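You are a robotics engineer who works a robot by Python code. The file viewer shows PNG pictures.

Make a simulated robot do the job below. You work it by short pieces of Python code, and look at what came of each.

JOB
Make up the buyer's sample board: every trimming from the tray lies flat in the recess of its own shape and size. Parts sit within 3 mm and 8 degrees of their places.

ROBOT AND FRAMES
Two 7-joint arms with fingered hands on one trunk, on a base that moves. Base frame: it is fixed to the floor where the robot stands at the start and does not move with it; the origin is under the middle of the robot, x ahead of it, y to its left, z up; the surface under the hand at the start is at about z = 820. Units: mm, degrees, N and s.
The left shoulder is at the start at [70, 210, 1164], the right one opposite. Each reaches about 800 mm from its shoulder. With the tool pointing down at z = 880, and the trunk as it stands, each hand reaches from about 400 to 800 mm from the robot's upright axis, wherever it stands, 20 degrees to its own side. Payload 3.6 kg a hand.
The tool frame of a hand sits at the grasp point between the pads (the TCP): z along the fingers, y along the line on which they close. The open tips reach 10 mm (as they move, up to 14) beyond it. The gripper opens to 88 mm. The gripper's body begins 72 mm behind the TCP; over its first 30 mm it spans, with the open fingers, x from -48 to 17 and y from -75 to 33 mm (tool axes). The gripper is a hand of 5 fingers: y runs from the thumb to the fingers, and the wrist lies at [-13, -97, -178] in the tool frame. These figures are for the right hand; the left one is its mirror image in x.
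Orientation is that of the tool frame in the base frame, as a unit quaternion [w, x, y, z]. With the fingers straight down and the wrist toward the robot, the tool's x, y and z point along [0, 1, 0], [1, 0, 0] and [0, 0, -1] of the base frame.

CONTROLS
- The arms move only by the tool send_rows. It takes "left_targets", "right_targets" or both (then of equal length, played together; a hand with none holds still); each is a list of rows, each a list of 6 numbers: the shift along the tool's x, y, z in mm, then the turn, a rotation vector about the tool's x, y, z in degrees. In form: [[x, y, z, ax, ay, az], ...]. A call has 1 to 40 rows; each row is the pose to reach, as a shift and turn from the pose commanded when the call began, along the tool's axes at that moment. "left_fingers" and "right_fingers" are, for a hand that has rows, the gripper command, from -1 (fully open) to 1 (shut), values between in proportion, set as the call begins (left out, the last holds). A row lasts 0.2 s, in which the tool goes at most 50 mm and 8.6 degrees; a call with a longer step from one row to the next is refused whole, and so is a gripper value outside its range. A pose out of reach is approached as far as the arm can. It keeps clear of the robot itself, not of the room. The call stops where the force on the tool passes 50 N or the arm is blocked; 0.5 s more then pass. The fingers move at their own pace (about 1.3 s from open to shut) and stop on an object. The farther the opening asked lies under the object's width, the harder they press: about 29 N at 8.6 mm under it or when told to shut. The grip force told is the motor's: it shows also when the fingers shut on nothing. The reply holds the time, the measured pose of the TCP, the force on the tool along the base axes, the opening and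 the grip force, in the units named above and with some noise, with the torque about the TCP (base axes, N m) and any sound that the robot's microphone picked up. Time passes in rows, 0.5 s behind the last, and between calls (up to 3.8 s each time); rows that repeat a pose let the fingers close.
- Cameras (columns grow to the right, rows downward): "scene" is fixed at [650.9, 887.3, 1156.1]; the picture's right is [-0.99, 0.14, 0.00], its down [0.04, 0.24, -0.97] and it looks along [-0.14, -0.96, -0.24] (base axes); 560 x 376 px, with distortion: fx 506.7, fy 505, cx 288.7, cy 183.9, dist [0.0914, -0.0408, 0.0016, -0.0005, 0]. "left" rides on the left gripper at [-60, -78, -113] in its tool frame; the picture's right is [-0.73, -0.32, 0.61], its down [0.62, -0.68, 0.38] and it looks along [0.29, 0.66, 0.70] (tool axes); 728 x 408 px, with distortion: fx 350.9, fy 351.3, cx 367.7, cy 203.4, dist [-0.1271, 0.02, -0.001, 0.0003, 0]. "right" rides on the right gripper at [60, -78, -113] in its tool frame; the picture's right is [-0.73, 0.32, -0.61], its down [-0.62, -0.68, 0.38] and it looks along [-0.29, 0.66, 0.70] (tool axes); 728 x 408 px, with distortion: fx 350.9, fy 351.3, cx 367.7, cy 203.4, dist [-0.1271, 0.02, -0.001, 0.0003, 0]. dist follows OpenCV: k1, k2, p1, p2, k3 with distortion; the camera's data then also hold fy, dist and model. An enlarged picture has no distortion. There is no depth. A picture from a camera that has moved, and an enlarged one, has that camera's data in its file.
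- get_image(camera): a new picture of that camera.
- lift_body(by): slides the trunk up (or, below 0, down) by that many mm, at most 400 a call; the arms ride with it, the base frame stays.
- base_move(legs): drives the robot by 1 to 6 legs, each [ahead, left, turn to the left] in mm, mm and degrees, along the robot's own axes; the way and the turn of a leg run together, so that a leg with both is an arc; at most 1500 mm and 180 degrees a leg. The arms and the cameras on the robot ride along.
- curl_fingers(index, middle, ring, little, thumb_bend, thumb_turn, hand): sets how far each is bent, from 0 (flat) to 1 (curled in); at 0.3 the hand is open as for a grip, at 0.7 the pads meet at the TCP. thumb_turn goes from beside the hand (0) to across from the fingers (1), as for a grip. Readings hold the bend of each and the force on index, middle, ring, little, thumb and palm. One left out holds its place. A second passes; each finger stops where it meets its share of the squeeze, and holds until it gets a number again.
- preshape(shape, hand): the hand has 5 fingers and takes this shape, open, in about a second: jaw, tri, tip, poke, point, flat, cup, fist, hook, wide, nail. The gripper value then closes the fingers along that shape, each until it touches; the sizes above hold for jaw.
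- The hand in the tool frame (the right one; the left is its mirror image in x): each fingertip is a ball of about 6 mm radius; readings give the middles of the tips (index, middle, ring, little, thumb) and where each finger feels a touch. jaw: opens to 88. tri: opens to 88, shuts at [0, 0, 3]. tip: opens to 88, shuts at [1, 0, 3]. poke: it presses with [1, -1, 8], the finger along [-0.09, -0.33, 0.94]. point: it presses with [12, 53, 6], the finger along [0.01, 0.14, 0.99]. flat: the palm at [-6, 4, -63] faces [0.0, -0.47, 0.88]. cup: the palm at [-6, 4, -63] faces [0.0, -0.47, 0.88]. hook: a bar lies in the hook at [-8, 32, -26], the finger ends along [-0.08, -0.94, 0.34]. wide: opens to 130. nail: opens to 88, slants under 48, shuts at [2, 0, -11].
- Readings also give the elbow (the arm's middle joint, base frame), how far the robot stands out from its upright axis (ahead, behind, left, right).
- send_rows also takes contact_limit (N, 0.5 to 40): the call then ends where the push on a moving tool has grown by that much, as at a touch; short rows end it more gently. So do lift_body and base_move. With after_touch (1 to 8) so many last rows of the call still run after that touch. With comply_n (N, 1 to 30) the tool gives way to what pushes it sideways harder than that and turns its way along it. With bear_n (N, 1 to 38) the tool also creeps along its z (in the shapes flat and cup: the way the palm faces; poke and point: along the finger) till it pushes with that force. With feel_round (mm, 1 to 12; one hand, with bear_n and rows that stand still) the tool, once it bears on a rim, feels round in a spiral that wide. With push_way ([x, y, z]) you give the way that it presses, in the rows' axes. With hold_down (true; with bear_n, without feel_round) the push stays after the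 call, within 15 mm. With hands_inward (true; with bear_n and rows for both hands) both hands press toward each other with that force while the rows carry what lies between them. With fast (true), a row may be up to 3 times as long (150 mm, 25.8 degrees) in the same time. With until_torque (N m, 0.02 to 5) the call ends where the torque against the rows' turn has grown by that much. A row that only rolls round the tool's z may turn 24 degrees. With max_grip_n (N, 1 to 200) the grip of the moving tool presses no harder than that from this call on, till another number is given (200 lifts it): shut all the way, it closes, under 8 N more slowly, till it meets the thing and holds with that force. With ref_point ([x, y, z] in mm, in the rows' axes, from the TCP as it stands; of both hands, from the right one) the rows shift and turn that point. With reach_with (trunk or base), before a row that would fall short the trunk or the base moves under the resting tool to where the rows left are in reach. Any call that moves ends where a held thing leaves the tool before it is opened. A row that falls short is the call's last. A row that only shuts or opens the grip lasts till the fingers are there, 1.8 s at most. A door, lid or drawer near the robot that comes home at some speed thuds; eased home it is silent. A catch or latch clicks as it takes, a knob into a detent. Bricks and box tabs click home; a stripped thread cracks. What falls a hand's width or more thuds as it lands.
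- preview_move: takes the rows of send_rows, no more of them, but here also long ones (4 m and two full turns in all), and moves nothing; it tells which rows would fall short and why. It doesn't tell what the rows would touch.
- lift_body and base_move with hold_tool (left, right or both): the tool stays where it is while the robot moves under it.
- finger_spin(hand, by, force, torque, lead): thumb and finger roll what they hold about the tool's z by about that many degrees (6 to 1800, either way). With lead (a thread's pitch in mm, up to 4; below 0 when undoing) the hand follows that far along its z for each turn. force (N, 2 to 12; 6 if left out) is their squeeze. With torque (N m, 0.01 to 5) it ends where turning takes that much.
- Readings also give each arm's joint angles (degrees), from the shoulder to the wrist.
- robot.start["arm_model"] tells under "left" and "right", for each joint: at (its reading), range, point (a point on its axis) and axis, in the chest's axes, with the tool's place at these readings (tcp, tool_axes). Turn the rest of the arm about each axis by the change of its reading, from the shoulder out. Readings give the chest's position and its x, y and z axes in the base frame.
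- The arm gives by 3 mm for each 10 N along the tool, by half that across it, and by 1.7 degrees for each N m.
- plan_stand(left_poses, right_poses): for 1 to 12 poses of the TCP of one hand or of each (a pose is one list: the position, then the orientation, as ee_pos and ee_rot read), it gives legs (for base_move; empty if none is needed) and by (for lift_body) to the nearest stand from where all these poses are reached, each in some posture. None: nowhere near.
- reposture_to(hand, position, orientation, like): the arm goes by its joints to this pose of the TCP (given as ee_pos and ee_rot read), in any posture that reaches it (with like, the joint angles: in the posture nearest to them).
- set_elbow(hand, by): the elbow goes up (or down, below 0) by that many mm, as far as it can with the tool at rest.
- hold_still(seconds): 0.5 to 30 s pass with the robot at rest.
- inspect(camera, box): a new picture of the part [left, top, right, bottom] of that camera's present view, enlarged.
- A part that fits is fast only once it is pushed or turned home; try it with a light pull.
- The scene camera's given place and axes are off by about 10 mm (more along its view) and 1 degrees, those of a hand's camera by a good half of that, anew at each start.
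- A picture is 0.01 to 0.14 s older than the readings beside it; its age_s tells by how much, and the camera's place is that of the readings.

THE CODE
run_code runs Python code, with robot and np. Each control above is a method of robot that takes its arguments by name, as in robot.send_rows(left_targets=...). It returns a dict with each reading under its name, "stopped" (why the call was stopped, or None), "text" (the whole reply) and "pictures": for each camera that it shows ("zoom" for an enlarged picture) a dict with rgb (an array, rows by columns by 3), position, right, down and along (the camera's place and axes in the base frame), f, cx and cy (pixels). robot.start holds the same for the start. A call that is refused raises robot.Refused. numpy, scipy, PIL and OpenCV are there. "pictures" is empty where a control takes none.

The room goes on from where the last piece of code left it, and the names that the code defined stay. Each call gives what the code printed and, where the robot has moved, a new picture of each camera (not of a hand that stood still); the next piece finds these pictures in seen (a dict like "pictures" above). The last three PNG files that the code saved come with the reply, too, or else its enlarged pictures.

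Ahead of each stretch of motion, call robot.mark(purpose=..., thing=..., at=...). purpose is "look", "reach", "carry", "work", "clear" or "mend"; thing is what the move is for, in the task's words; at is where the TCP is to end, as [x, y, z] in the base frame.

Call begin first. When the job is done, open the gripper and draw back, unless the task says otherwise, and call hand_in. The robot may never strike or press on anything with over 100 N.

Request:
begin()

```text
The code runs in /workdir/runs/start0.
time_s: 0.0
left_ee_pos: [456.4, -11.3, 1154.7]
left_ee_rot: [0.0, 0.706, 0.708, -0.001]
left_contact_force: [0.2, 0.5, -0.5]
left_moment: [-0.04, 0.03, -0.03]
left_grip_width: 87.7
left_grip_force: 0.0
left_shape: jaw
left_bend: [0.3, 0.3, 0.3, 0.3, 0.3, 0.97]
left_finger forces: [0.0, 0.1, 0.0, 0.0, 0.0, 0.0]
left_fingertips: [[-5.4, 49.0, 2.2], [9.5, 50.6, 3.3], [22.7, 49.7, -0.5], [36.2, 48.2, -16.0], [-0.4, -50.0, 1.0]]
left_joint angles: [129.6, 20.3, -99.8, 109.6, 89.3, -80.8, 89.3]
left_elbow: [302.1, 290.7, 1349.3]
right_ee_pos: [357.3, -396.6, 1050.4]
right_ee_rot: [-0.002, 0.707, 0.708, 0.0]
right_contact_force: [0.0, 0.0, -0.5]
right_moment: [0.0, -0.02, -0.01]
right_grip_width: 87.9
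right_grip_force: 0.0
right_shape: jaw
right_bend: [0.3, 0.3, 0.3, 0.3, 0.3, 0.97]
right_finger forces: [0.1, 0.1, 0.0, 0.1, 0.1, 0.0]
right_fingertips: [[5.1, 48.2, 1.9], [-9.0, 50.0, 2.7], [-22.7, 50.4, 0.6], [-36.5, 48.8, -15.3], [0.3, -49.3, 0.7]]
right_joint angles: [28.3, 134.3, -39.6, 135.7, 99.7, -27.0, 26.2]
right_elbow: [-4.0, -443.0, 1351.7]
trunk travel left (down, up): [-700.0, 240.0]
robot x, y, heading: [-1.8, 4.7, -0.0]
stands out: [520.0, 267.0, 347.0, 516.0]
chest position: [3.4, -1.2, 1163.8]
chest axes: [[1.0, 0.0, -0.0017], [0.0, 1.0, 0.0012], [0.0017, -0.0012, 1.0]]
at 0 s; pictures: scene, right, left
```

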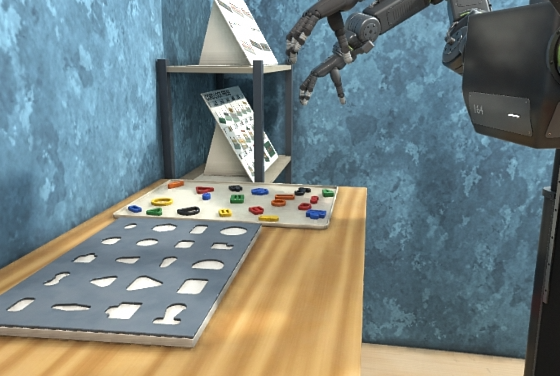

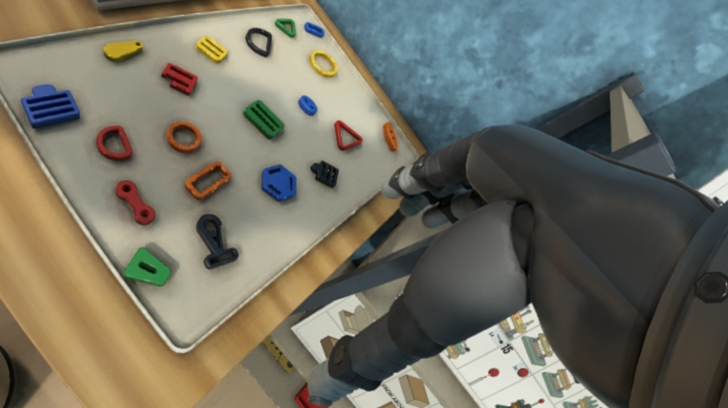

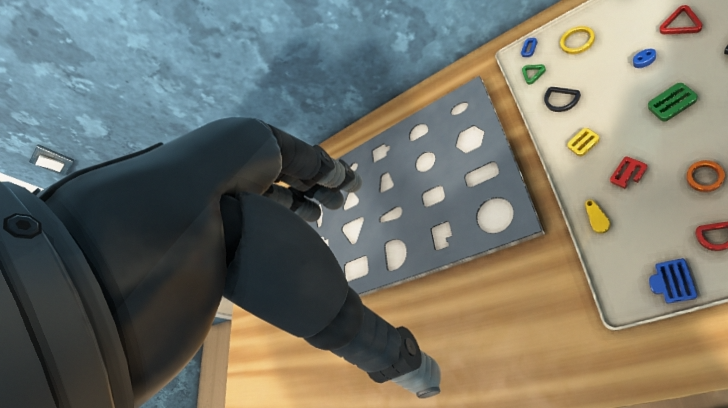

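```python
import numpy as np, cv2, json
from PIL import Image
s=robot.start
print(s.keys())
for k,v in s['pictures'].items():
    print(k,{a:(b if a!='rgb' else b.shape) for a,b in v.items()})
print(json.dumps(s['arm_model'],default=str))
r=robot.inspect(camera='scene',box=[100,160,350,240])
print(r['text'])
print({a:(b if a!='rgb' else b.shape) for a,b in r['pictures']['zoom'].items()})
r=robot.inspect(camera='scene',box=[0,210,280,360])
```

```text
dict_keys(['stopped', 'text', 'time_s', 'left_ee_pos', 'left_ee_rot', 'left_contact_force', 'left_moment', 'left_grip_width', 'left_grip_force', 'left_shape', 'left_bend', 'left_finger forces', 'left_fingertips', 'left_joint angles', 'left_elbow', 'right_ee_pos', 'right_ee_rot', 'right_contact_force', 'right_moment', 'right_grip_width', 'right_grip_force', 'right_shape', 'right_bend', 'right_finger forces', 'right_fingertips', 'right_joint angles', 'right_elbow', 'trunk travel left (down, up)', 'robot x, y, heading', 'stands out', 'chest position', 'chest axes', 'pictures', 'arm_model'])
scene {'position': array([ 650.9,  887.3, 1156.1]), 'right': array([-0.9895,  0.1443,  0.    ]), 'down': array([ 0.0351,  0.2404, -0.97  ]), 'along': array([-0.1399, -0.9599, -0.243 ]), 'f': 506.7, 'cx': 288.7, 'cy': 183.9, 'fy': 505.0, 'dist': array([ 0.0914, -0.0408,  0.0016, -0.0005,  0.    ]), 'model': 'radial', 'age_s': 0.063, 'rgb': (376, 560, 3)}
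right {'position': array([ 279.7, -336. , 1162.7]), 'right': array([ 0.323 , -0.7262,  0.607 ]), 'down': array([-0.6816, -0.6234, -0.383 ]), 'along': array([ 0.6565, -0.2901, -0.6963]), 'f': 350.9, 'cx': 367.7, 'cy': 203.4, 'fy': 351.3, 'dist': array([-0.1271,  0.02  , -0.001 ,  0.0003,  0.    ]), 'model': 'radial', 'age_s': 0.067, 'rgb': (408, 728, 3)}
left {'position': array([ 378. ,  -71.1, 1266.5]), 'right': array([-0.3234, -0.7259, -0.607 ]), 'down': array([-0.6827,  0.6231, -0.3815]), 'along': array([ 0.6551,  0.291 , -0.6972]), 'f': 350.9, 'cx': 367.7, 'cy': 203.4, 'fy': 351.3, 'dist': array([-0.1271,  0.02  , -0.001 ,  0.0003,  0.    ]), 'model': 'radial', 'age_s': 0.065, 'rgb': (408, 728, 3)}
{"left": {"at": [129.64, 20.26, -99.77, 109.63, 89.32, -80.83, 89.32], "range": [[-66.0, 170.0], [-23.0, 147.0], [-147.0, 147.0], [2.0, 144.0], [-164.0, 164.0], [-81.0, 81.0], [-172.0, 172.0]], "point": [[68.0, 143.8, 0.1], [68.0, 211.7, 0.0], [134.4, 243.6, 55.2], [300.1, 291.2, 186.4], [333.5, 199.7, 192.8], [354.7, 4.2, 169.5], [387.9, 4.1, 125.6]], "axis": [[0.0, -1.0, 0.0012], [-0.6393, 0.0009, 0.769], [-0.7214, -0.347, -0.5993], [0.5848, 0.1583, -0.7956], [-0.107, 0.9873, 0.1178], [-0.797, -0.0144, -0.6038], [-0.6038, 0.0009, 0.7971]], "slides": [false, false, false, false, false, false, false], "tcp": [452.0, -8.7, -8.1], "tool_axes": [[-0.0015, 1.0, -0.0022], [1.0, 0.0015, 0.0025], [0.0025, -0.0022, -1.0]]}, "right": {"at": [28.27, 134.35, -39.62, 135.66, 99.68, -26.99, 26.17], "range": [[-66.0, 170.0], [-23.0, 147.0], [-147.0, 147.0], [2.0, 144.0], [-164.0, 164.0], [-81.0, 81.0], [-172.0, 172.0]], "point": [[68.0, -140.9, 0.4], [68.0, -208.9, 0.5], [37.4, -274.6, 57.2], [-7.9, -441.0, 188.5], [84.4, -446.2, 156.9], [255.2, -406.8, 64.9], [288.5, -406.8, 21.1]], "axis":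 [[0.0, -1.0, 0.0012], [-0.8799, -0.0006, -0.4752], [-0.3321, -0.7144, 0.6159], [0.2994, 0.5394, 0.787], [0.8627, 0.1994, -0.4648], [0.3514, -0.8972, 0.2675], [0.6037, -0.0012, -0.7972]], "slides": [false, false, false, false, false, false, false], "tcp": [352.6, -394.4, -112.7], "tool_axes": [[0.0001, 1.0, -0.0014], [1.0, -0.0001, 0.0024], [0.0024, -0.0014, -1.0]]}}
2.26 times; it has an f, cx and cy of its own
{'position': array([ 650.9,  887.3, 1156.1]), 'right': array([-0.9895,  0.1443,  0.    ]), 'down': array([ 0.0351,  0.2404, -0.97  ]), 'along': array([-0.1399, -0.9599, -0.243 ]), 'f': 1145.9, 'cx': 421.5, 'cy': 151.3, 'age_s': 0.063, 'rgb': (375, 560, 3)}
at 0 s; pictures: 002_zoom.png, 003_zoom.png
```

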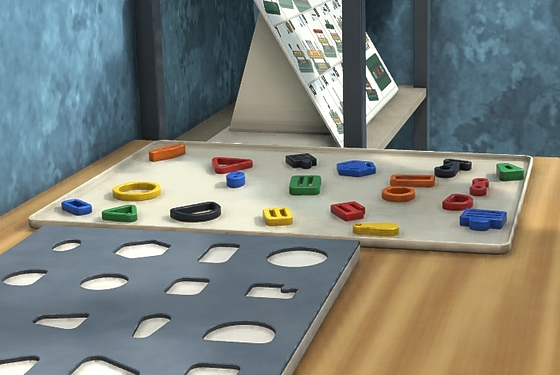

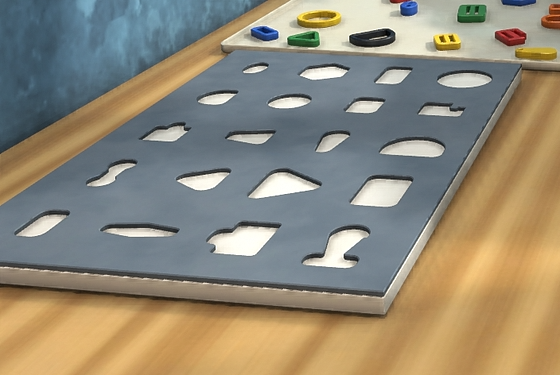

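```python
lib = r'''
import numpy as np, cv2
from PIL import Image
from scipy.spatial.transform import Rotation as Rot
def Rq(q): return Rot.from_quat([q[1],q[2],q[3],q[0]]).as_matrix()
def qR(R):
    q=Rot.from_matrix(R).as_quat(); return [q[3],q[0],q[1],q[2]]
def camR(p): 
    M=np.array([p['right'],p['down'],p['along']],float)
    u,s,vt=np.linalg.svd(M); return u@vt
def proj(p,P):
    P=np.asarray(P,float); X=(P-p['position'])@camR(p).T
    x=X[...,0]/X[...,2]; y=X[...,1]/X[...,2]
    if 'dist' in p and p['dist'] is not None:
        k1,k2,p1,p2,k3=p['dist']; r2=x*x+y*y; d=1+k1*r2+k2*r2*r2+k3*r2**3
        x,y=x*d+2*p1*x*y+p2*(r2+2*x*x), y*d+p1*(r2+2*y*y)+2*p2*x*y
        bad=r2>2.5
        x=np.where(bad,1e3,x)
    u=p['f']*x+p['cx']; v=p.get('fy',p['f'])*y+p['cy']
    u=np.where(X[...,2]>1,u,-1e5)
    return np.stack([u,v],-1)
def ray(p,uv):
    uv=np.asarray(uv,float); sh=uv.shape[:-1]
    K=np.array([[p['f'],0,p['cx']],[0,p.get('fy',p['f']),p['cy']],[0,0,1]])
    d=np.array(p['dist'],float) if 'dist' in p and p['dist'] is not None else np.zeros(5)
    n=cv2.undistortPointsIter(uv.reshape(-1,1,2),K,d,None,None,(3,50,1e-9)).reshape(-1,2)
    D=np.c_[n,np.ones(len(n))]@camR(p); D/=np.linalg.norm(D,axis=1)[:,None]
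    return D.reshape(sh+(3,))
def hit(p,uv,z):
    D=ray(p,uv); t=(z-p['position'][2])/D[...,2]
    return p['position']+D*t[...,None]
def ortho(p,x0,x1,y0,y1,z,s=2):
    # picture: up = +x, left = +y
    xs=x1-(np.arange(int((x1-x0)*s))+.5)/s; ys=y1-(np.arange(int((y1-y0)*s))+.5)/s
    X,Y=np.meshgrid(xs,ys,indexing='ij'); uv=proj(p,np.stack([X,Y,np.full_like(X,z)],-1)).astype(np.float32)
    im=cv2.remap(np.ascontiguousarray(p['rgb']),uv[...,0],uv[...,1],cv2.INTER_CUBIC)
    h,w=p['rgb'].shape[:2]
    m=(uv[...,0]>=1)&(uv[...,0]<=w-2)&(uv[...,1]>=1)&(uv[...,1]<=h-2)
    im[~m]=0
    return im,m
def grid(im,x0,x1,y0,y1,s,step=50):
    im=im.copy()
    for x in range(int(np.ceil(x0/step)*step),int(x1)+1,step):
        r=int((x1-x)*s); cv2.line(im,(0,r),(12,r),(255,0,255),1); cv2.putText(im,str(x),(14,r+4),0,0.4,(255,0,255),1)
    for y in range(int(np.ceil(y0/step)*step),int(y1)+1,step):
        c=int((y1-y)*s); cv2.line(im,(c,0),(c,12),(255,0,255),1); cv2.putText(im,str(y),(c-12,24),0,0.4,(255,0,255),1)
    return im
def save(im,name): Image.fromarray(im).save(name)
'''
open('lib.py','w').write(lib); exec(lib)
P0=robot.start['pictures']
ims=[]
for c in ['left','right','scene']:
    im,m=ortho(P0[c],300,850,-500,500,822,1.3)
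    save(grid(im,300,850,-500,500,1.3),f'o_{c}.png')
```

```text
at 0 s; pictures: o_left.png, o_right.png, o_scene.png
```

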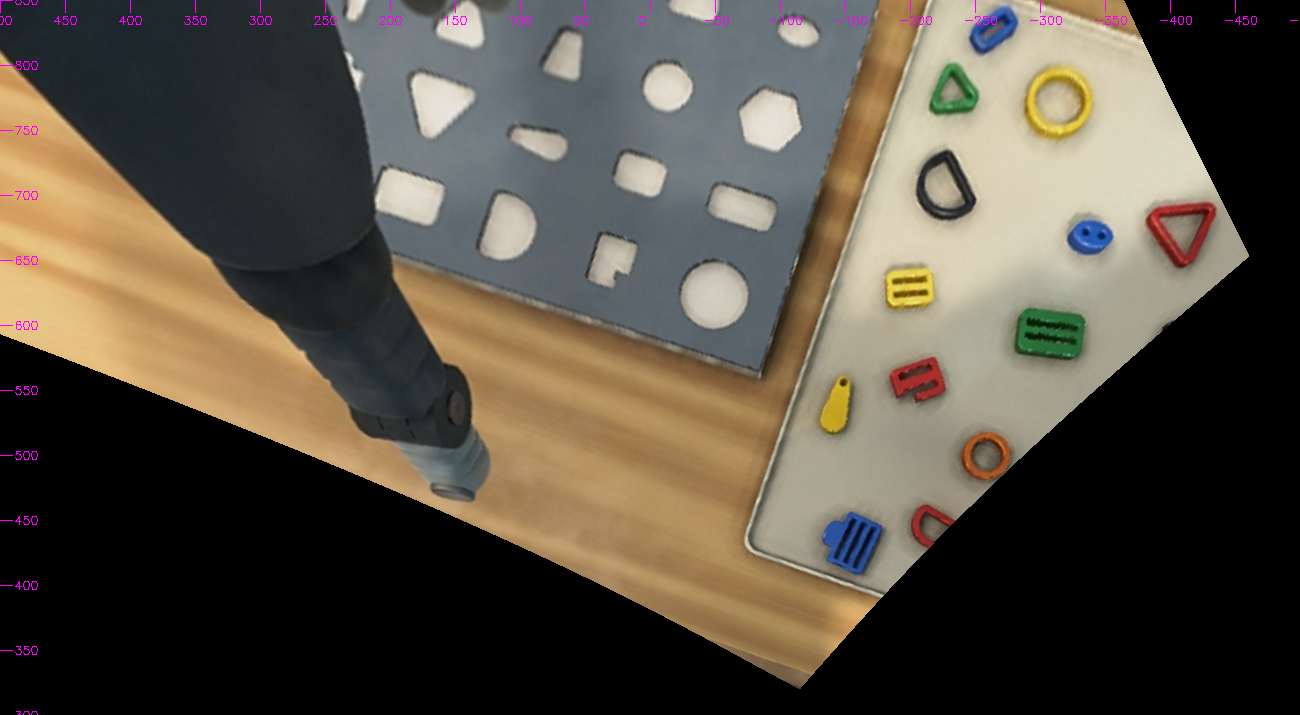

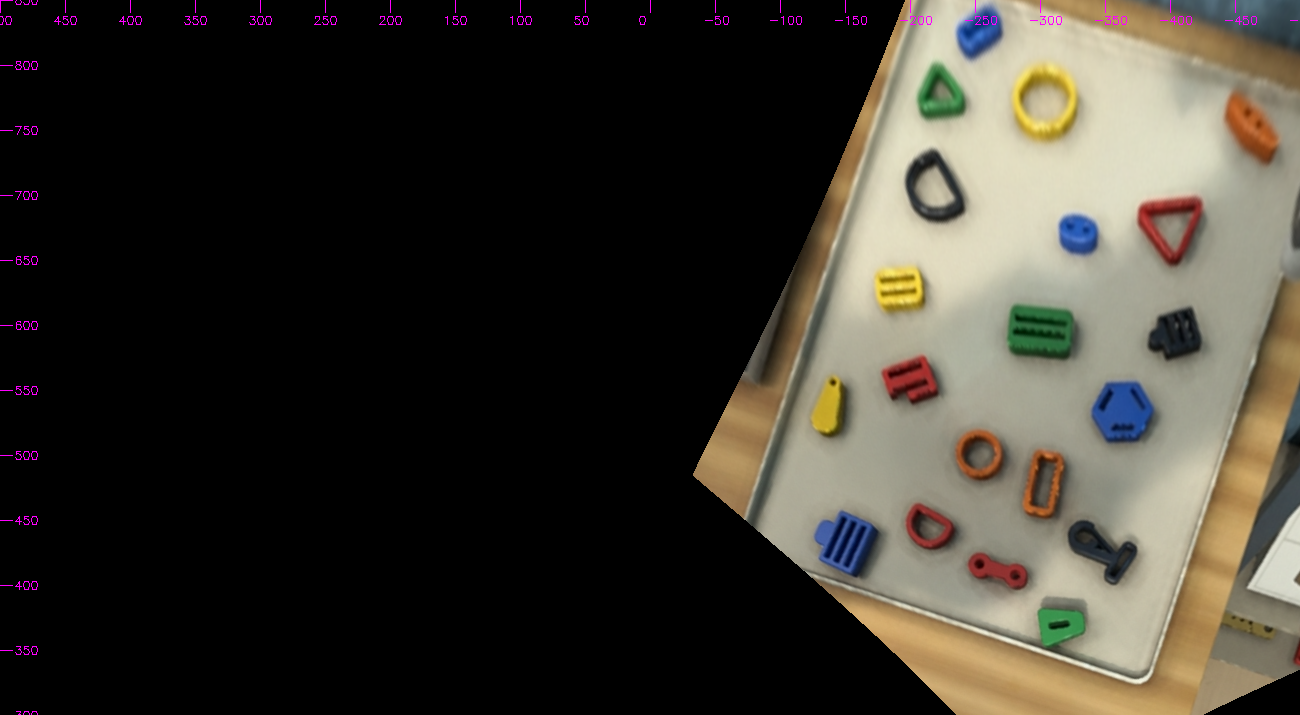

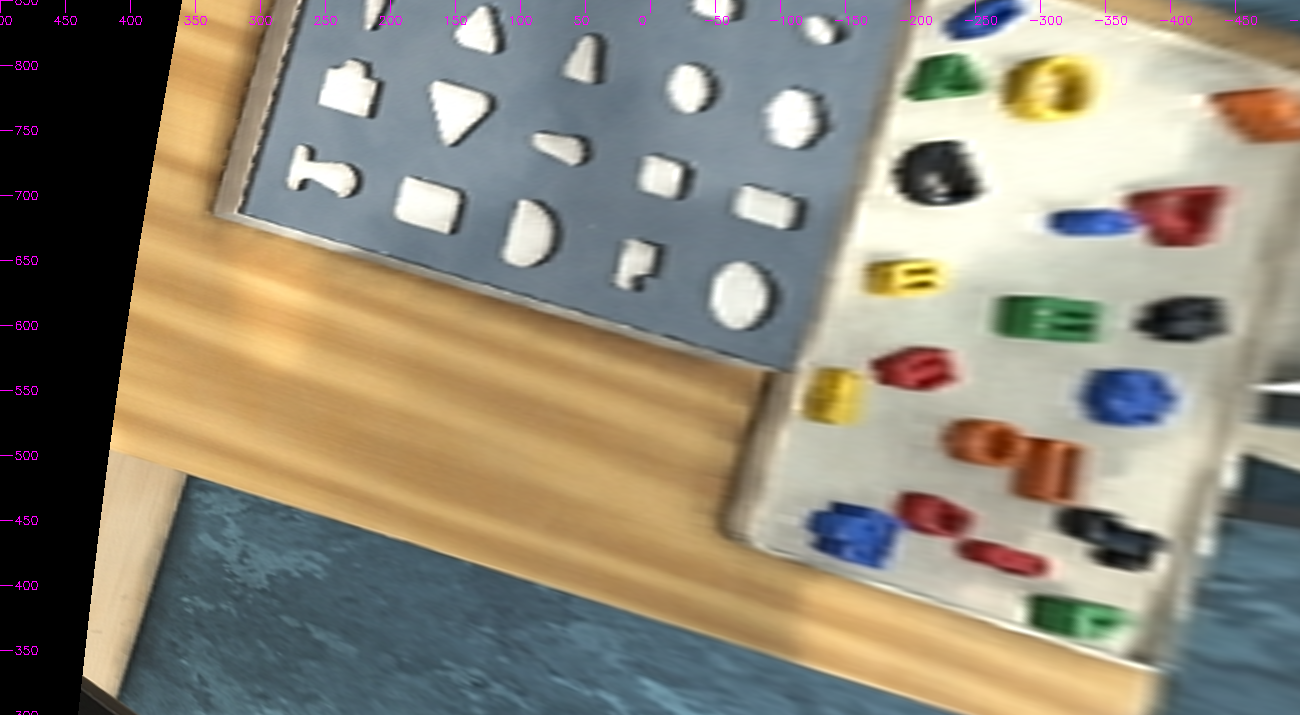

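```python
lib2=r'''
def tiles(cam,box,mag=4.0):
    W,H=(560,376) if cam=='scene' else (728,408)
    tw,th=W/mag,H/mag
    l,t,r,b=box; out=[]
    nx=max(1,int(np.ceil((r-l-tw)/(tw*0.85)))+1); ny=max(1,int(np.ceil((b-t-th)/(th*0.85)))+1)
    for cx in (np.linspace(l+tw/2,r-tw/2,nx) if nx>1 else [(l+r)/2]):
        for cy in (np.linspace(t+th/2,b-th/2,ny) if ny>1 else [(t+b)/2]):
            bx=[int(max(0,cx-tw/2)),int(max(0,cy-th/2)),int(min(W,cx+tw/2)),int(min(H,cy+th/2))]
            out.append(robot.inspect(camera=cam,box=bx)['pictures']['zoom'])
    return out
def mosaic(ps,x0,x1,y0,y1,z,s):
    xs=x1-(np.arange(int((x1-x0)*s))+.5)/s; ys=y1-(np.arange(int((y1-y0)*s))+.5)/s
    X,Y=np.meshgrid(xs,ys,indexing='ij'); P=np.stack([X,Y,np.full_like(X,z)],-1)
    acc=np.zeros(X.shape+(3,)); ws=np.zeros(X.shape)
    for p in ps:
        uv=proj(p,P).astype(np.float32); h,w=p['rgb'].shape[:2]
        wt=np.clip(np.minimum(np.minimum(uv[...,0]-1,w-2-uv[...,0]),np.minimum(uv[...,1]-1,h-2-uv[...,1])),0,40)
        if wt.max()<=0: continue
        im=cv2.remap(np.ascontiguousarray(p['rgb']),uv[...,0],uv[...,1],cv2.INTER_LINEAR)
        acc+=im*wt[...,None]; ws+=wt
    return (acc/np.maximum(ws,1e-6)[...,None]).astype(np.uint8)
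'''
exec(lib2)
import time; t=time.time()
TR0=tiles('right',[0,0,430,360],3.5)
TL0=tiles('left',[290,0,728,340],3.5)
print(len(TR0),len(TL0),time.time()-t)
print({a:(b if a!='rgb' else b.shape) for a,b in TR0[0].items()})
save(grid(mosaic(TR0,310,880,-520,-60,828,2.2),310,880,-520,-60,2.2),'a.png')
save(grid(mosaic(TL0,400,980,-460,300,828,2),400,980,-460,300,2),'b.png')
```

```text
12 12 21.50489091873169
{'position': array([ 279.7, -336. , 1162.7]), 'right': array([ 0.323 , -0.7262,  0.607 ]), 'down': array([-0.6816, -0.6234, -0.383 ]), 'along': array([ 0.6565, -0.2901, -0.6963]), 'f': 903.5, 'cx': 1154.0, 'cy': 638.1, 'age_s': 0.067, 'rgb': (409, 728, 3)}
at 0 s; pictures: a.png, b.png
```

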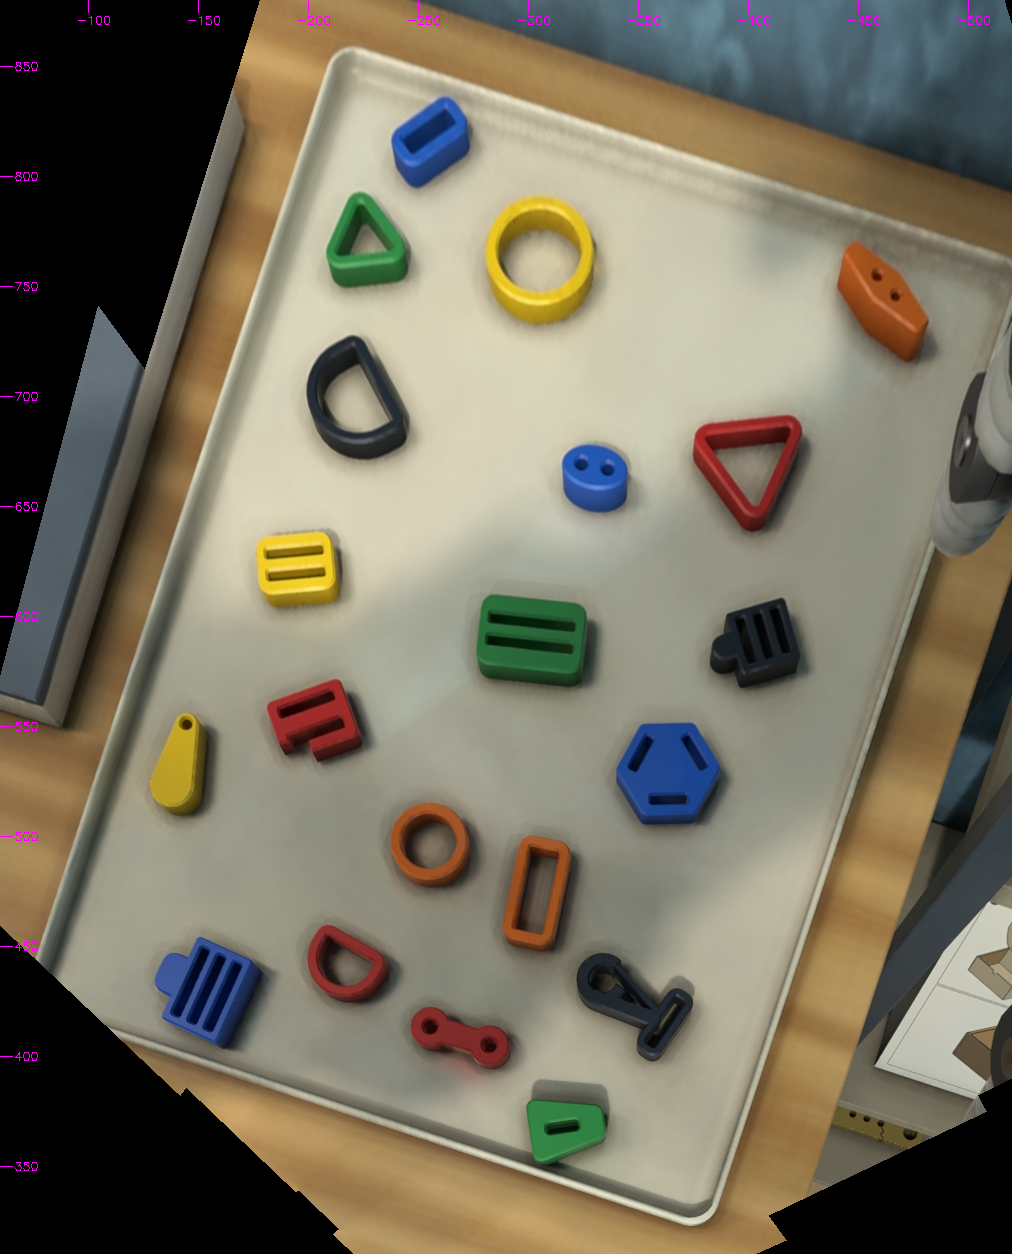

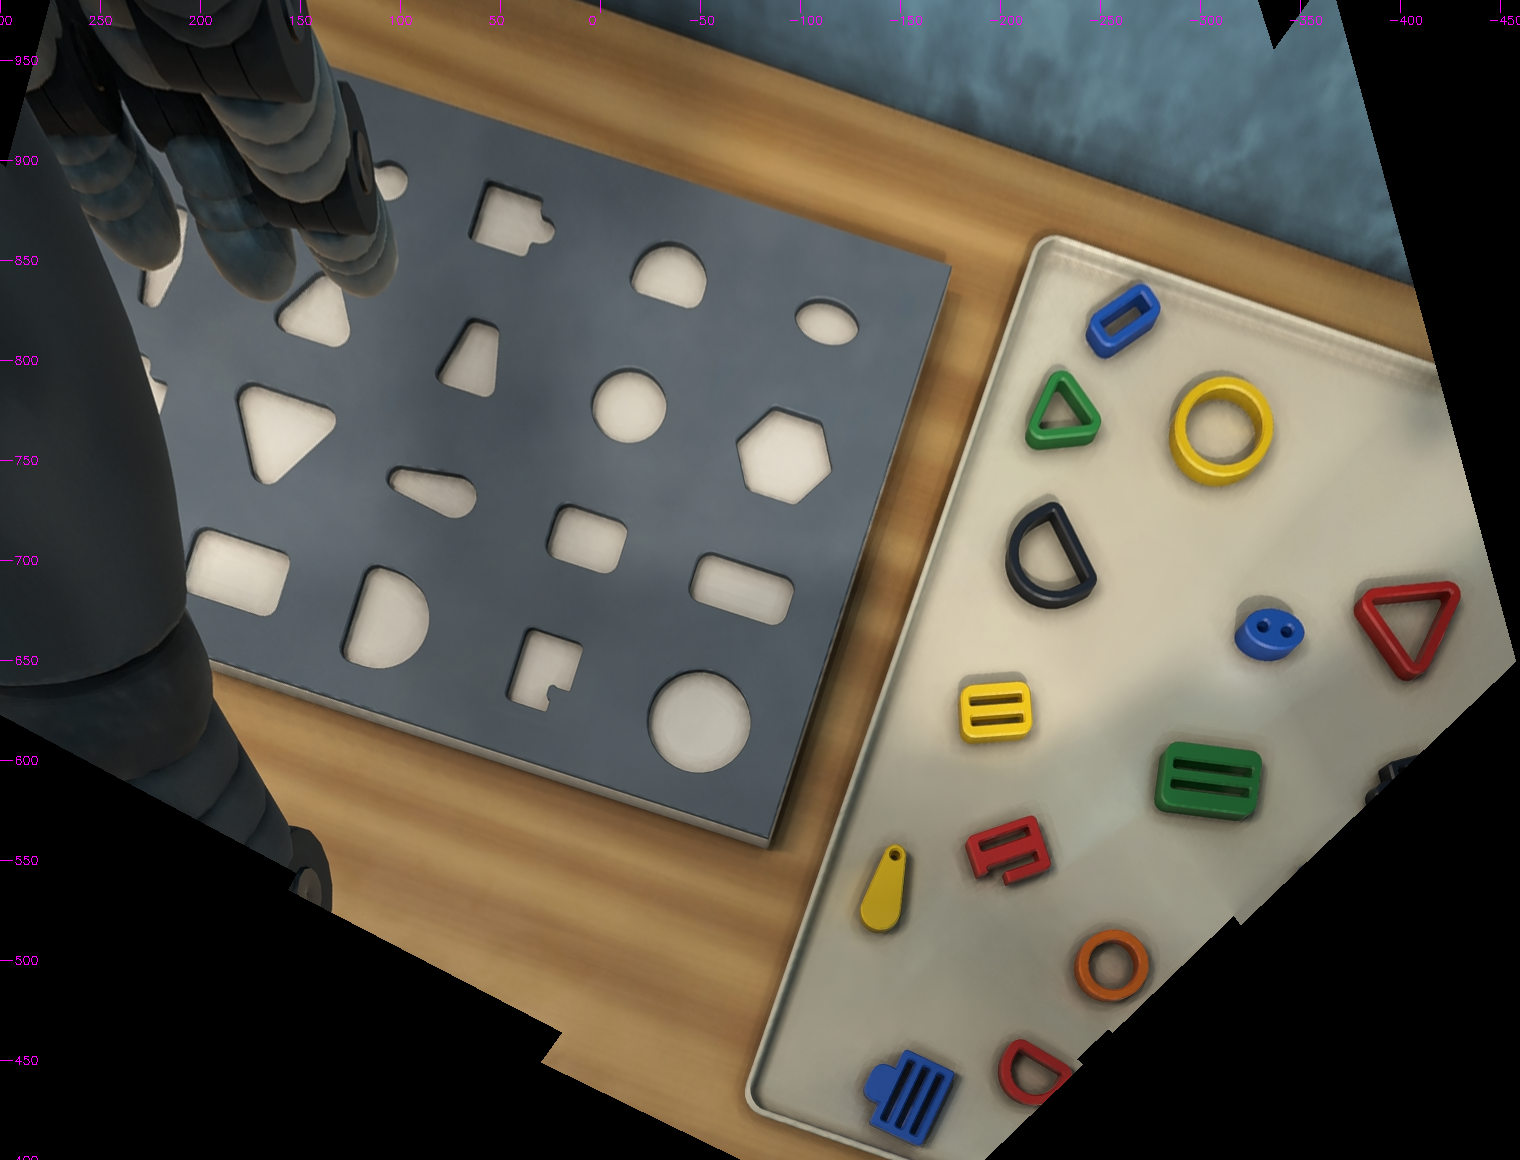

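```python
TS0=tiles('scene',[0,170,350,356],5.5)
print(len(TS0))
save(grid(mosaic(TS0,540,1000,-200,350,832,2.4),540,1000,-200,350,2.4),'a.png')
z=robot.inspect(camera='scene',box=[260,175,350,235])['pictures']['zoom']; save(z['rgb'],'b.png')
z=robot.inspect(camera='right',box=[90,220,220,310])['pictures']['zoom']; save(z['rgb'],'c.png')
```

```text
16
at 0 s; pictures: a.png, b.png, c.png
```

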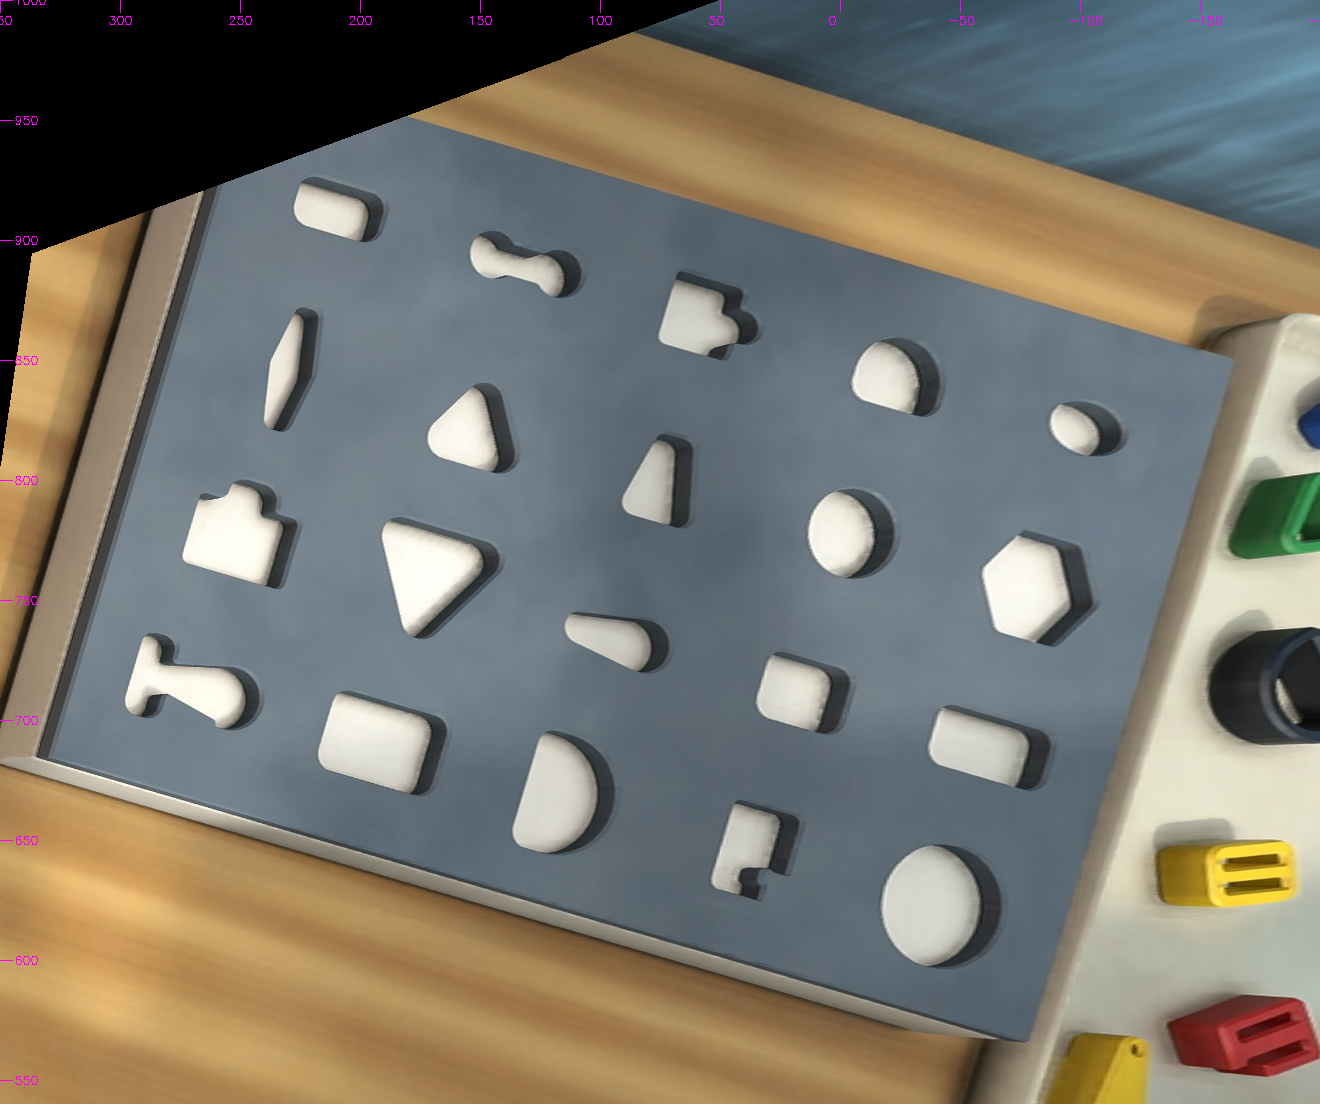

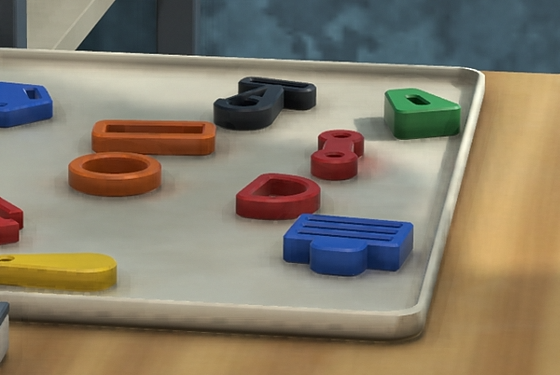

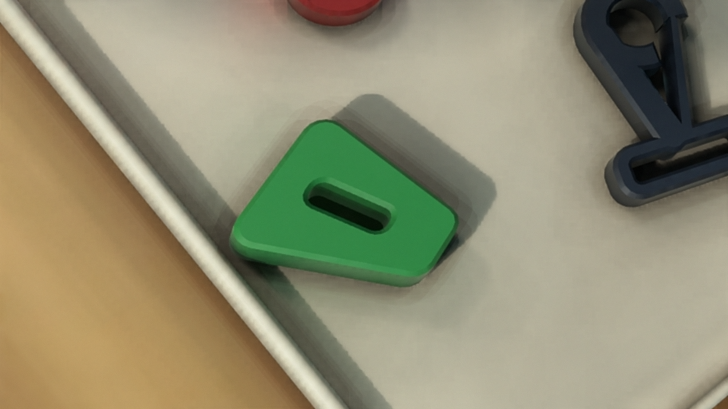

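```python
lib3=r'''
AM=robot.start['arm_model']
def rod(a,t):
    K=np.array([[0,-a[2],a[1]],[a[2],0,-a[0]],[-a[1],a[0],0]]); return np.eye(3)+np.sin(t)*K+(1-np.cos(t))*K@K
class Arm:
    def __init__(s,h):
        m=AM[h]; s.at=np.array(m['at']); s.rng=np.array(m['range']); s.p=np.array(m['point']); s.a=np.array(m['axis']); s.a/=np.linalg.norm(s.a,axis=1)[:,None]
        s.t=np.array(m['tcp']); u,_,vt=np.linalg.svd(np.array(m['tool_axes']).T); s.R=u@vt
        s.K=np.array([[[0,-a[2],a[1]],[a[2],0,-a[0]],[-a[1],a[0],0]] for a in s.a]); s.K2=s.K@s.K
    def fk(s,q):
        # batched q (N,7)
        q=np.atleast_2d(q); N=len(q); R=np.tile(np.eye(3),(N,1,1)); t=np.zeros((N,3)); P=[];A=[]
        d=np.radians(q-s.at)
        for i in range(7):
            P.append(R@s.p[i]+t); A.append(R@s.a[i])
            Ri=np.eye(3)+np.sin(d[:,i])[:,None,None]*s.K[i]+(1-np.cos(d[:,i]))[:,None,None]*s.K2[i]
            t=t+np.einsum('nij,nj->ni',R,s.p[i]-Ri@s.p[i]); R=R@Ri
        return R@s.t+t,R@s.R,np.stack(P,1),np.stack(A,1)
    def ik(s,pos,Rt,q0,it=60,margin=3):
        q=np.array(np.atleast_2d(q0),float); lo=s.rng[:,0]+margin; hi=s.rng[:,1]-margin; q=np.clip(q,lo,hi)
        for k in range(it):
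            t,R,P,A=s.fk(q)
            e=np.c_[(pos-t)/200,Rot.from_matrix(Rt@R.transpose(0,2,1)).as_rotvec()]
            J=np.concatenate([np.cross(A,t[:,None]-P)/200,A],2).transpose(0,2,1)
            for rep in range(2):
                dq=np.einsum('nji,nj->ni',J,np.linalg.solve(J@J.transpose(0,2,1)+1e-3*np.eye(6),e[...,None])[...,0])
                if rep==0:
                    blk=((q<=lo+1e-6)&(dq<0))|((q>=hi-1e-6)&(dq>0)); J=J*(~blk)[:,None,:]
            dq=np.degrees(dq); m=np.abs(dq).max(1,keepdims=True); dq*=np.minimum(1,20/np.maximum(m,1e-9))
            q=np.clip(q+dq,lo,hi)
        t,R,P,A=s.fk(q)
        e=np.c_[(pos-t)/200,Rot.from_matrix(Rt@R.transpose(0,2,1)).as_rotvec()]
        return q,np.linalg.norm(e,axis=1),P
ARM={h:Arm(h) for h in ['left','right']}
def Rdown(yaw):
    # yaw: heading of the tool's y (thumb->fingers) in the base frame
    c,s_=np.cos(np.radians(yaw)),np.sin(np.radians(yaw))
    return np.array([[-s_,c,0],[c,s_,0],[0,0,-1.]]).T
'''
exec(lib3)
A=ARM['right']; rng=np.random.default_rng(0)
yaws=np.arange(-180,180,15)
def yawset(A,p,ns=10):
    Rt=np.repeat(np.array([Rdown(y) for y in yaws]),ns,0)
    q0=rng.uniform(A.rng[:,0],A.rng[:,1],(len(Rt),7))*0.6+0.4*A.rng.mean(1)
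    q,e,P=A.ik(np.array(p,float),Rt,q0,50)
    return (e.reshape(len(yaws),ns)<0.005).any(1)
print(' '*20+''.join('|' if y%90==0 else ' ' for y in yaws))
for dz in [-450,-334,-230,-130]:
  for x in [350,450,550,650,720]:
    for y in [-450,-210,0,200]:
        ok=yawset(A,[x,y,dz]); print(f'{dz:5d} {x:5d} {y:5d}   '+''.join('#' if o else '.' for o in ok))
  print()
```

```text
|     |     |     |     
 -450   350  -450   ########################
 -450   350  -210   #######.################
 -450   350     0   ######.#..##############
 -450   350   200   .............#########..
 -450   450  -450   .##################.....
 -450   450  -210   ####...#################
 -450   450     0   .......#.###############
 -450   450   200   ............########....
 -450   550  -450   .....###########........
 -450   550  -210   ....##.#############....
 -450   550     0   ........############....
 -450   550   200   ........................
 -450   650  -450   .........###............
 -450   650  -210   ........########........
 -450   650     0   ...........####.........
 -450   650   200   ........................
 -450   720  -450   ........................
 -450   720  -210   ........................
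 -450   720     0   ........................
 -450   720   200   ........................

 -334   350  -450   ########################
 -334   350  -210   ##.#.#........##########
 -334   350     0   #####.#...##############
 -334   350   200   .............##########.
 -334   450  -450   .###################....
 -334   450  -210   #......#################
 -334   450     0   .......##.##############
 -334   450   200   .............########...
 -334   550  -450   ...###############......
 -334   550  -210   ......####.##########...
 -334   550     0   ........#############...
 -334   550   200   .............#####......
 -334   650  -450   .......#######..........
 -334   650  -210   ......############......
 -334   650     0   .........#########......
 -334   650   200   ........................
 -334   720  -450   ........................
 -334   720  -210   .........######.........
 -334   720     0   ........................
 -334   720   200   ........................

 -230   350  -450   ########################
 -230   350  -210   #...............########
 -230   350     0   ###.##..################
 -230   350   200   .............###########
 -230   450  -450   .######.###########.....
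 -230   450  -210   .......################.
 -230   450     0   ......###.##############
 -230   450   200   ............##########..
 -230   550  -450   ...###############......
 -230   550  -210   .......##############...
 -230   550     0   ........#############...
 -230   550   200   ............#######.....
 -230   650  -450   ......#########.........
 -230   650  -210   .......###########......
 -230   650     0   .........#########......
 -230   650   200   ........................
 -230   720  -450   ..........#.............
 -230   720  -210   ........########........
 -230   720     0   ...........####.........
 -230   720   200   ........................

 -130   350  -450   .##################.....
 -130   350  -210   .......#........#######.
 -130   350     0   ......##################
 -130   350   200   ............###########.
 -130   450  -450   ..################......
 -130   450  -210   ........#############...
 -130   450     0   .......################.
 -130   450   200   ............##########..
 -130   550  -450   ....#############.......
 -130   550  -210   ........############....
 -130   550     0   ........#############...
 -130   550   200   ............#######.....
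 -130   650  -450   ......#########.........
 -130   650  -210   ........##########......
 -130   650     0   .........#########......
 -130   650   200   ........................
 -130   720  -450   ..........##............
 -130   720  -210   ........########........
 -130   720     0   ...........####.........
 -130   720   200   ........................
at 0 s; pictures: none, as the robot has not moved
```

```python
z=robot.inspect(camera='right',box=[0,220,330,408])['pictures']['zoom']; save(z['rgb'],'a.png')
z=robot.inspect(camera='scene',box=[280,0,560,376])['pictures']['zoom']; save(z['rgb'],'b.png')
z=robot.inspect(camera='scene',box=[100,0,400,230])['pictures']['zoom']; save(z['rgb'],'c.png')
print(hit(P0['right'],[[15,380],[5,350],[10,400]],250),hit(P0['right'],[[15,380],[5,350],[10,400]],0))
print(hit(P0['scene'],[[366,188],[361,370],[366,343],[520,355]],820), hit(P0['scene'],[[366,343],[520,355]],0))
for x in [0,50,100,150,200]: print(x,proj(P0['scene'],[[x,0,820],[x,0,600],[x,100,1000]]))
```

```text
[[ 199.16676081 -221.08513533  250.        ]
 [ 232.08552887 -171.12234913  250.        ]
 [ 168.55417154 -237.75159698  250.        ]] [[ 177.10769453 -189.60850975    0.        ]
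 [ 219.04332685 -125.96028852    0.        ]
 [ 138.10993235 -210.84012469    0.        ]]
[[ 261.8345115  -366.98587285  820.        ]
 [ 500.42415503  406.13263299  820.        ]
 [ 479.2416748   354.95698542  820.        ]
 [ 311.19207926  400.20737949  820.        ]] [[  60.43826311 -943.82692401    0.        ]
 [-517.61034564 -788.17687763    0.        ]]
0 [[549.22491465 229.33109788]
 [537.22531275 329.74146426]
 [600.66155975 148.60648756]]
50 [[525.16725427 230.35792989]
 [514.3224638  331.15318925]
 [572.7874237  149.43860215]]
100 [[500.95229975 231.40285608]
 [491.25936838 332.60076139]
 [544.68834313 150.27975731]]
150 [[476.57621005 232.46893462]
 [468.03061501 334.09091578]
 [516.37356688 151.12782992]]
200 [[452.0301095  233.55943903]
 [444.62683926 335.63055157]
 [487.84335046 151.98096868]]
at 0 s; pictures: a.png, b.png, c.png
```

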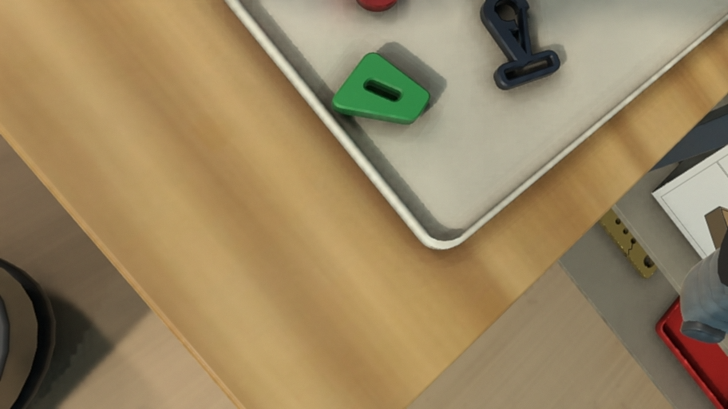

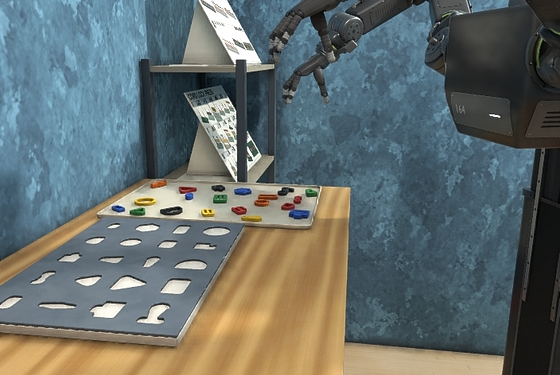

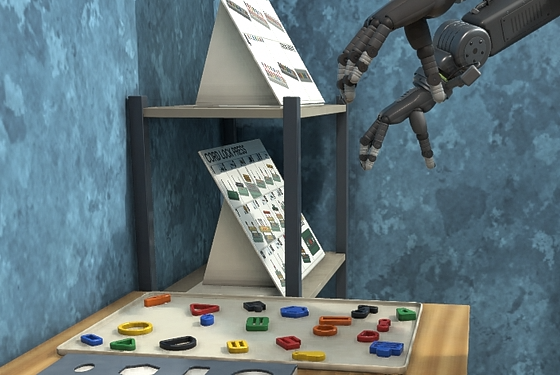

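```python
z1=robot.inspect(camera='scene',box=[110,290,203,352])['pictures']['zoom']
save(cv2.resize(z1['rgb'],None,fx=2,fy=2,interpolation=cv2.INTER_CUBIC),'a.png')
z2=robot.inspect(camera='left',box=[420,175,541,243])['pictures']['zoom']
save(cv2.resize(z2['rgb'],None,fx=2,fy=2,interpolation=cv2.INTER_CUBIC),'b.png')
zs=[robot.inspect(camera='scene',box=[x,170,x+93,232])['pictures']['zoom'] for x in (112,180,248)]
save(np.vstack([cv2.resize(z['rgb'][40:340],None,fx=2,fy=2,interpolation=cv2.INTER_CUBIC) for z in zs]),'c.png')
print(z1['f'],z2['f'],[z['f'] for z in zs])
```

```text
3084.1 2014.9 [3072.0, 3059.9, 3054.6]
at 0 s; pictures: a.png, b.png, c.png
```

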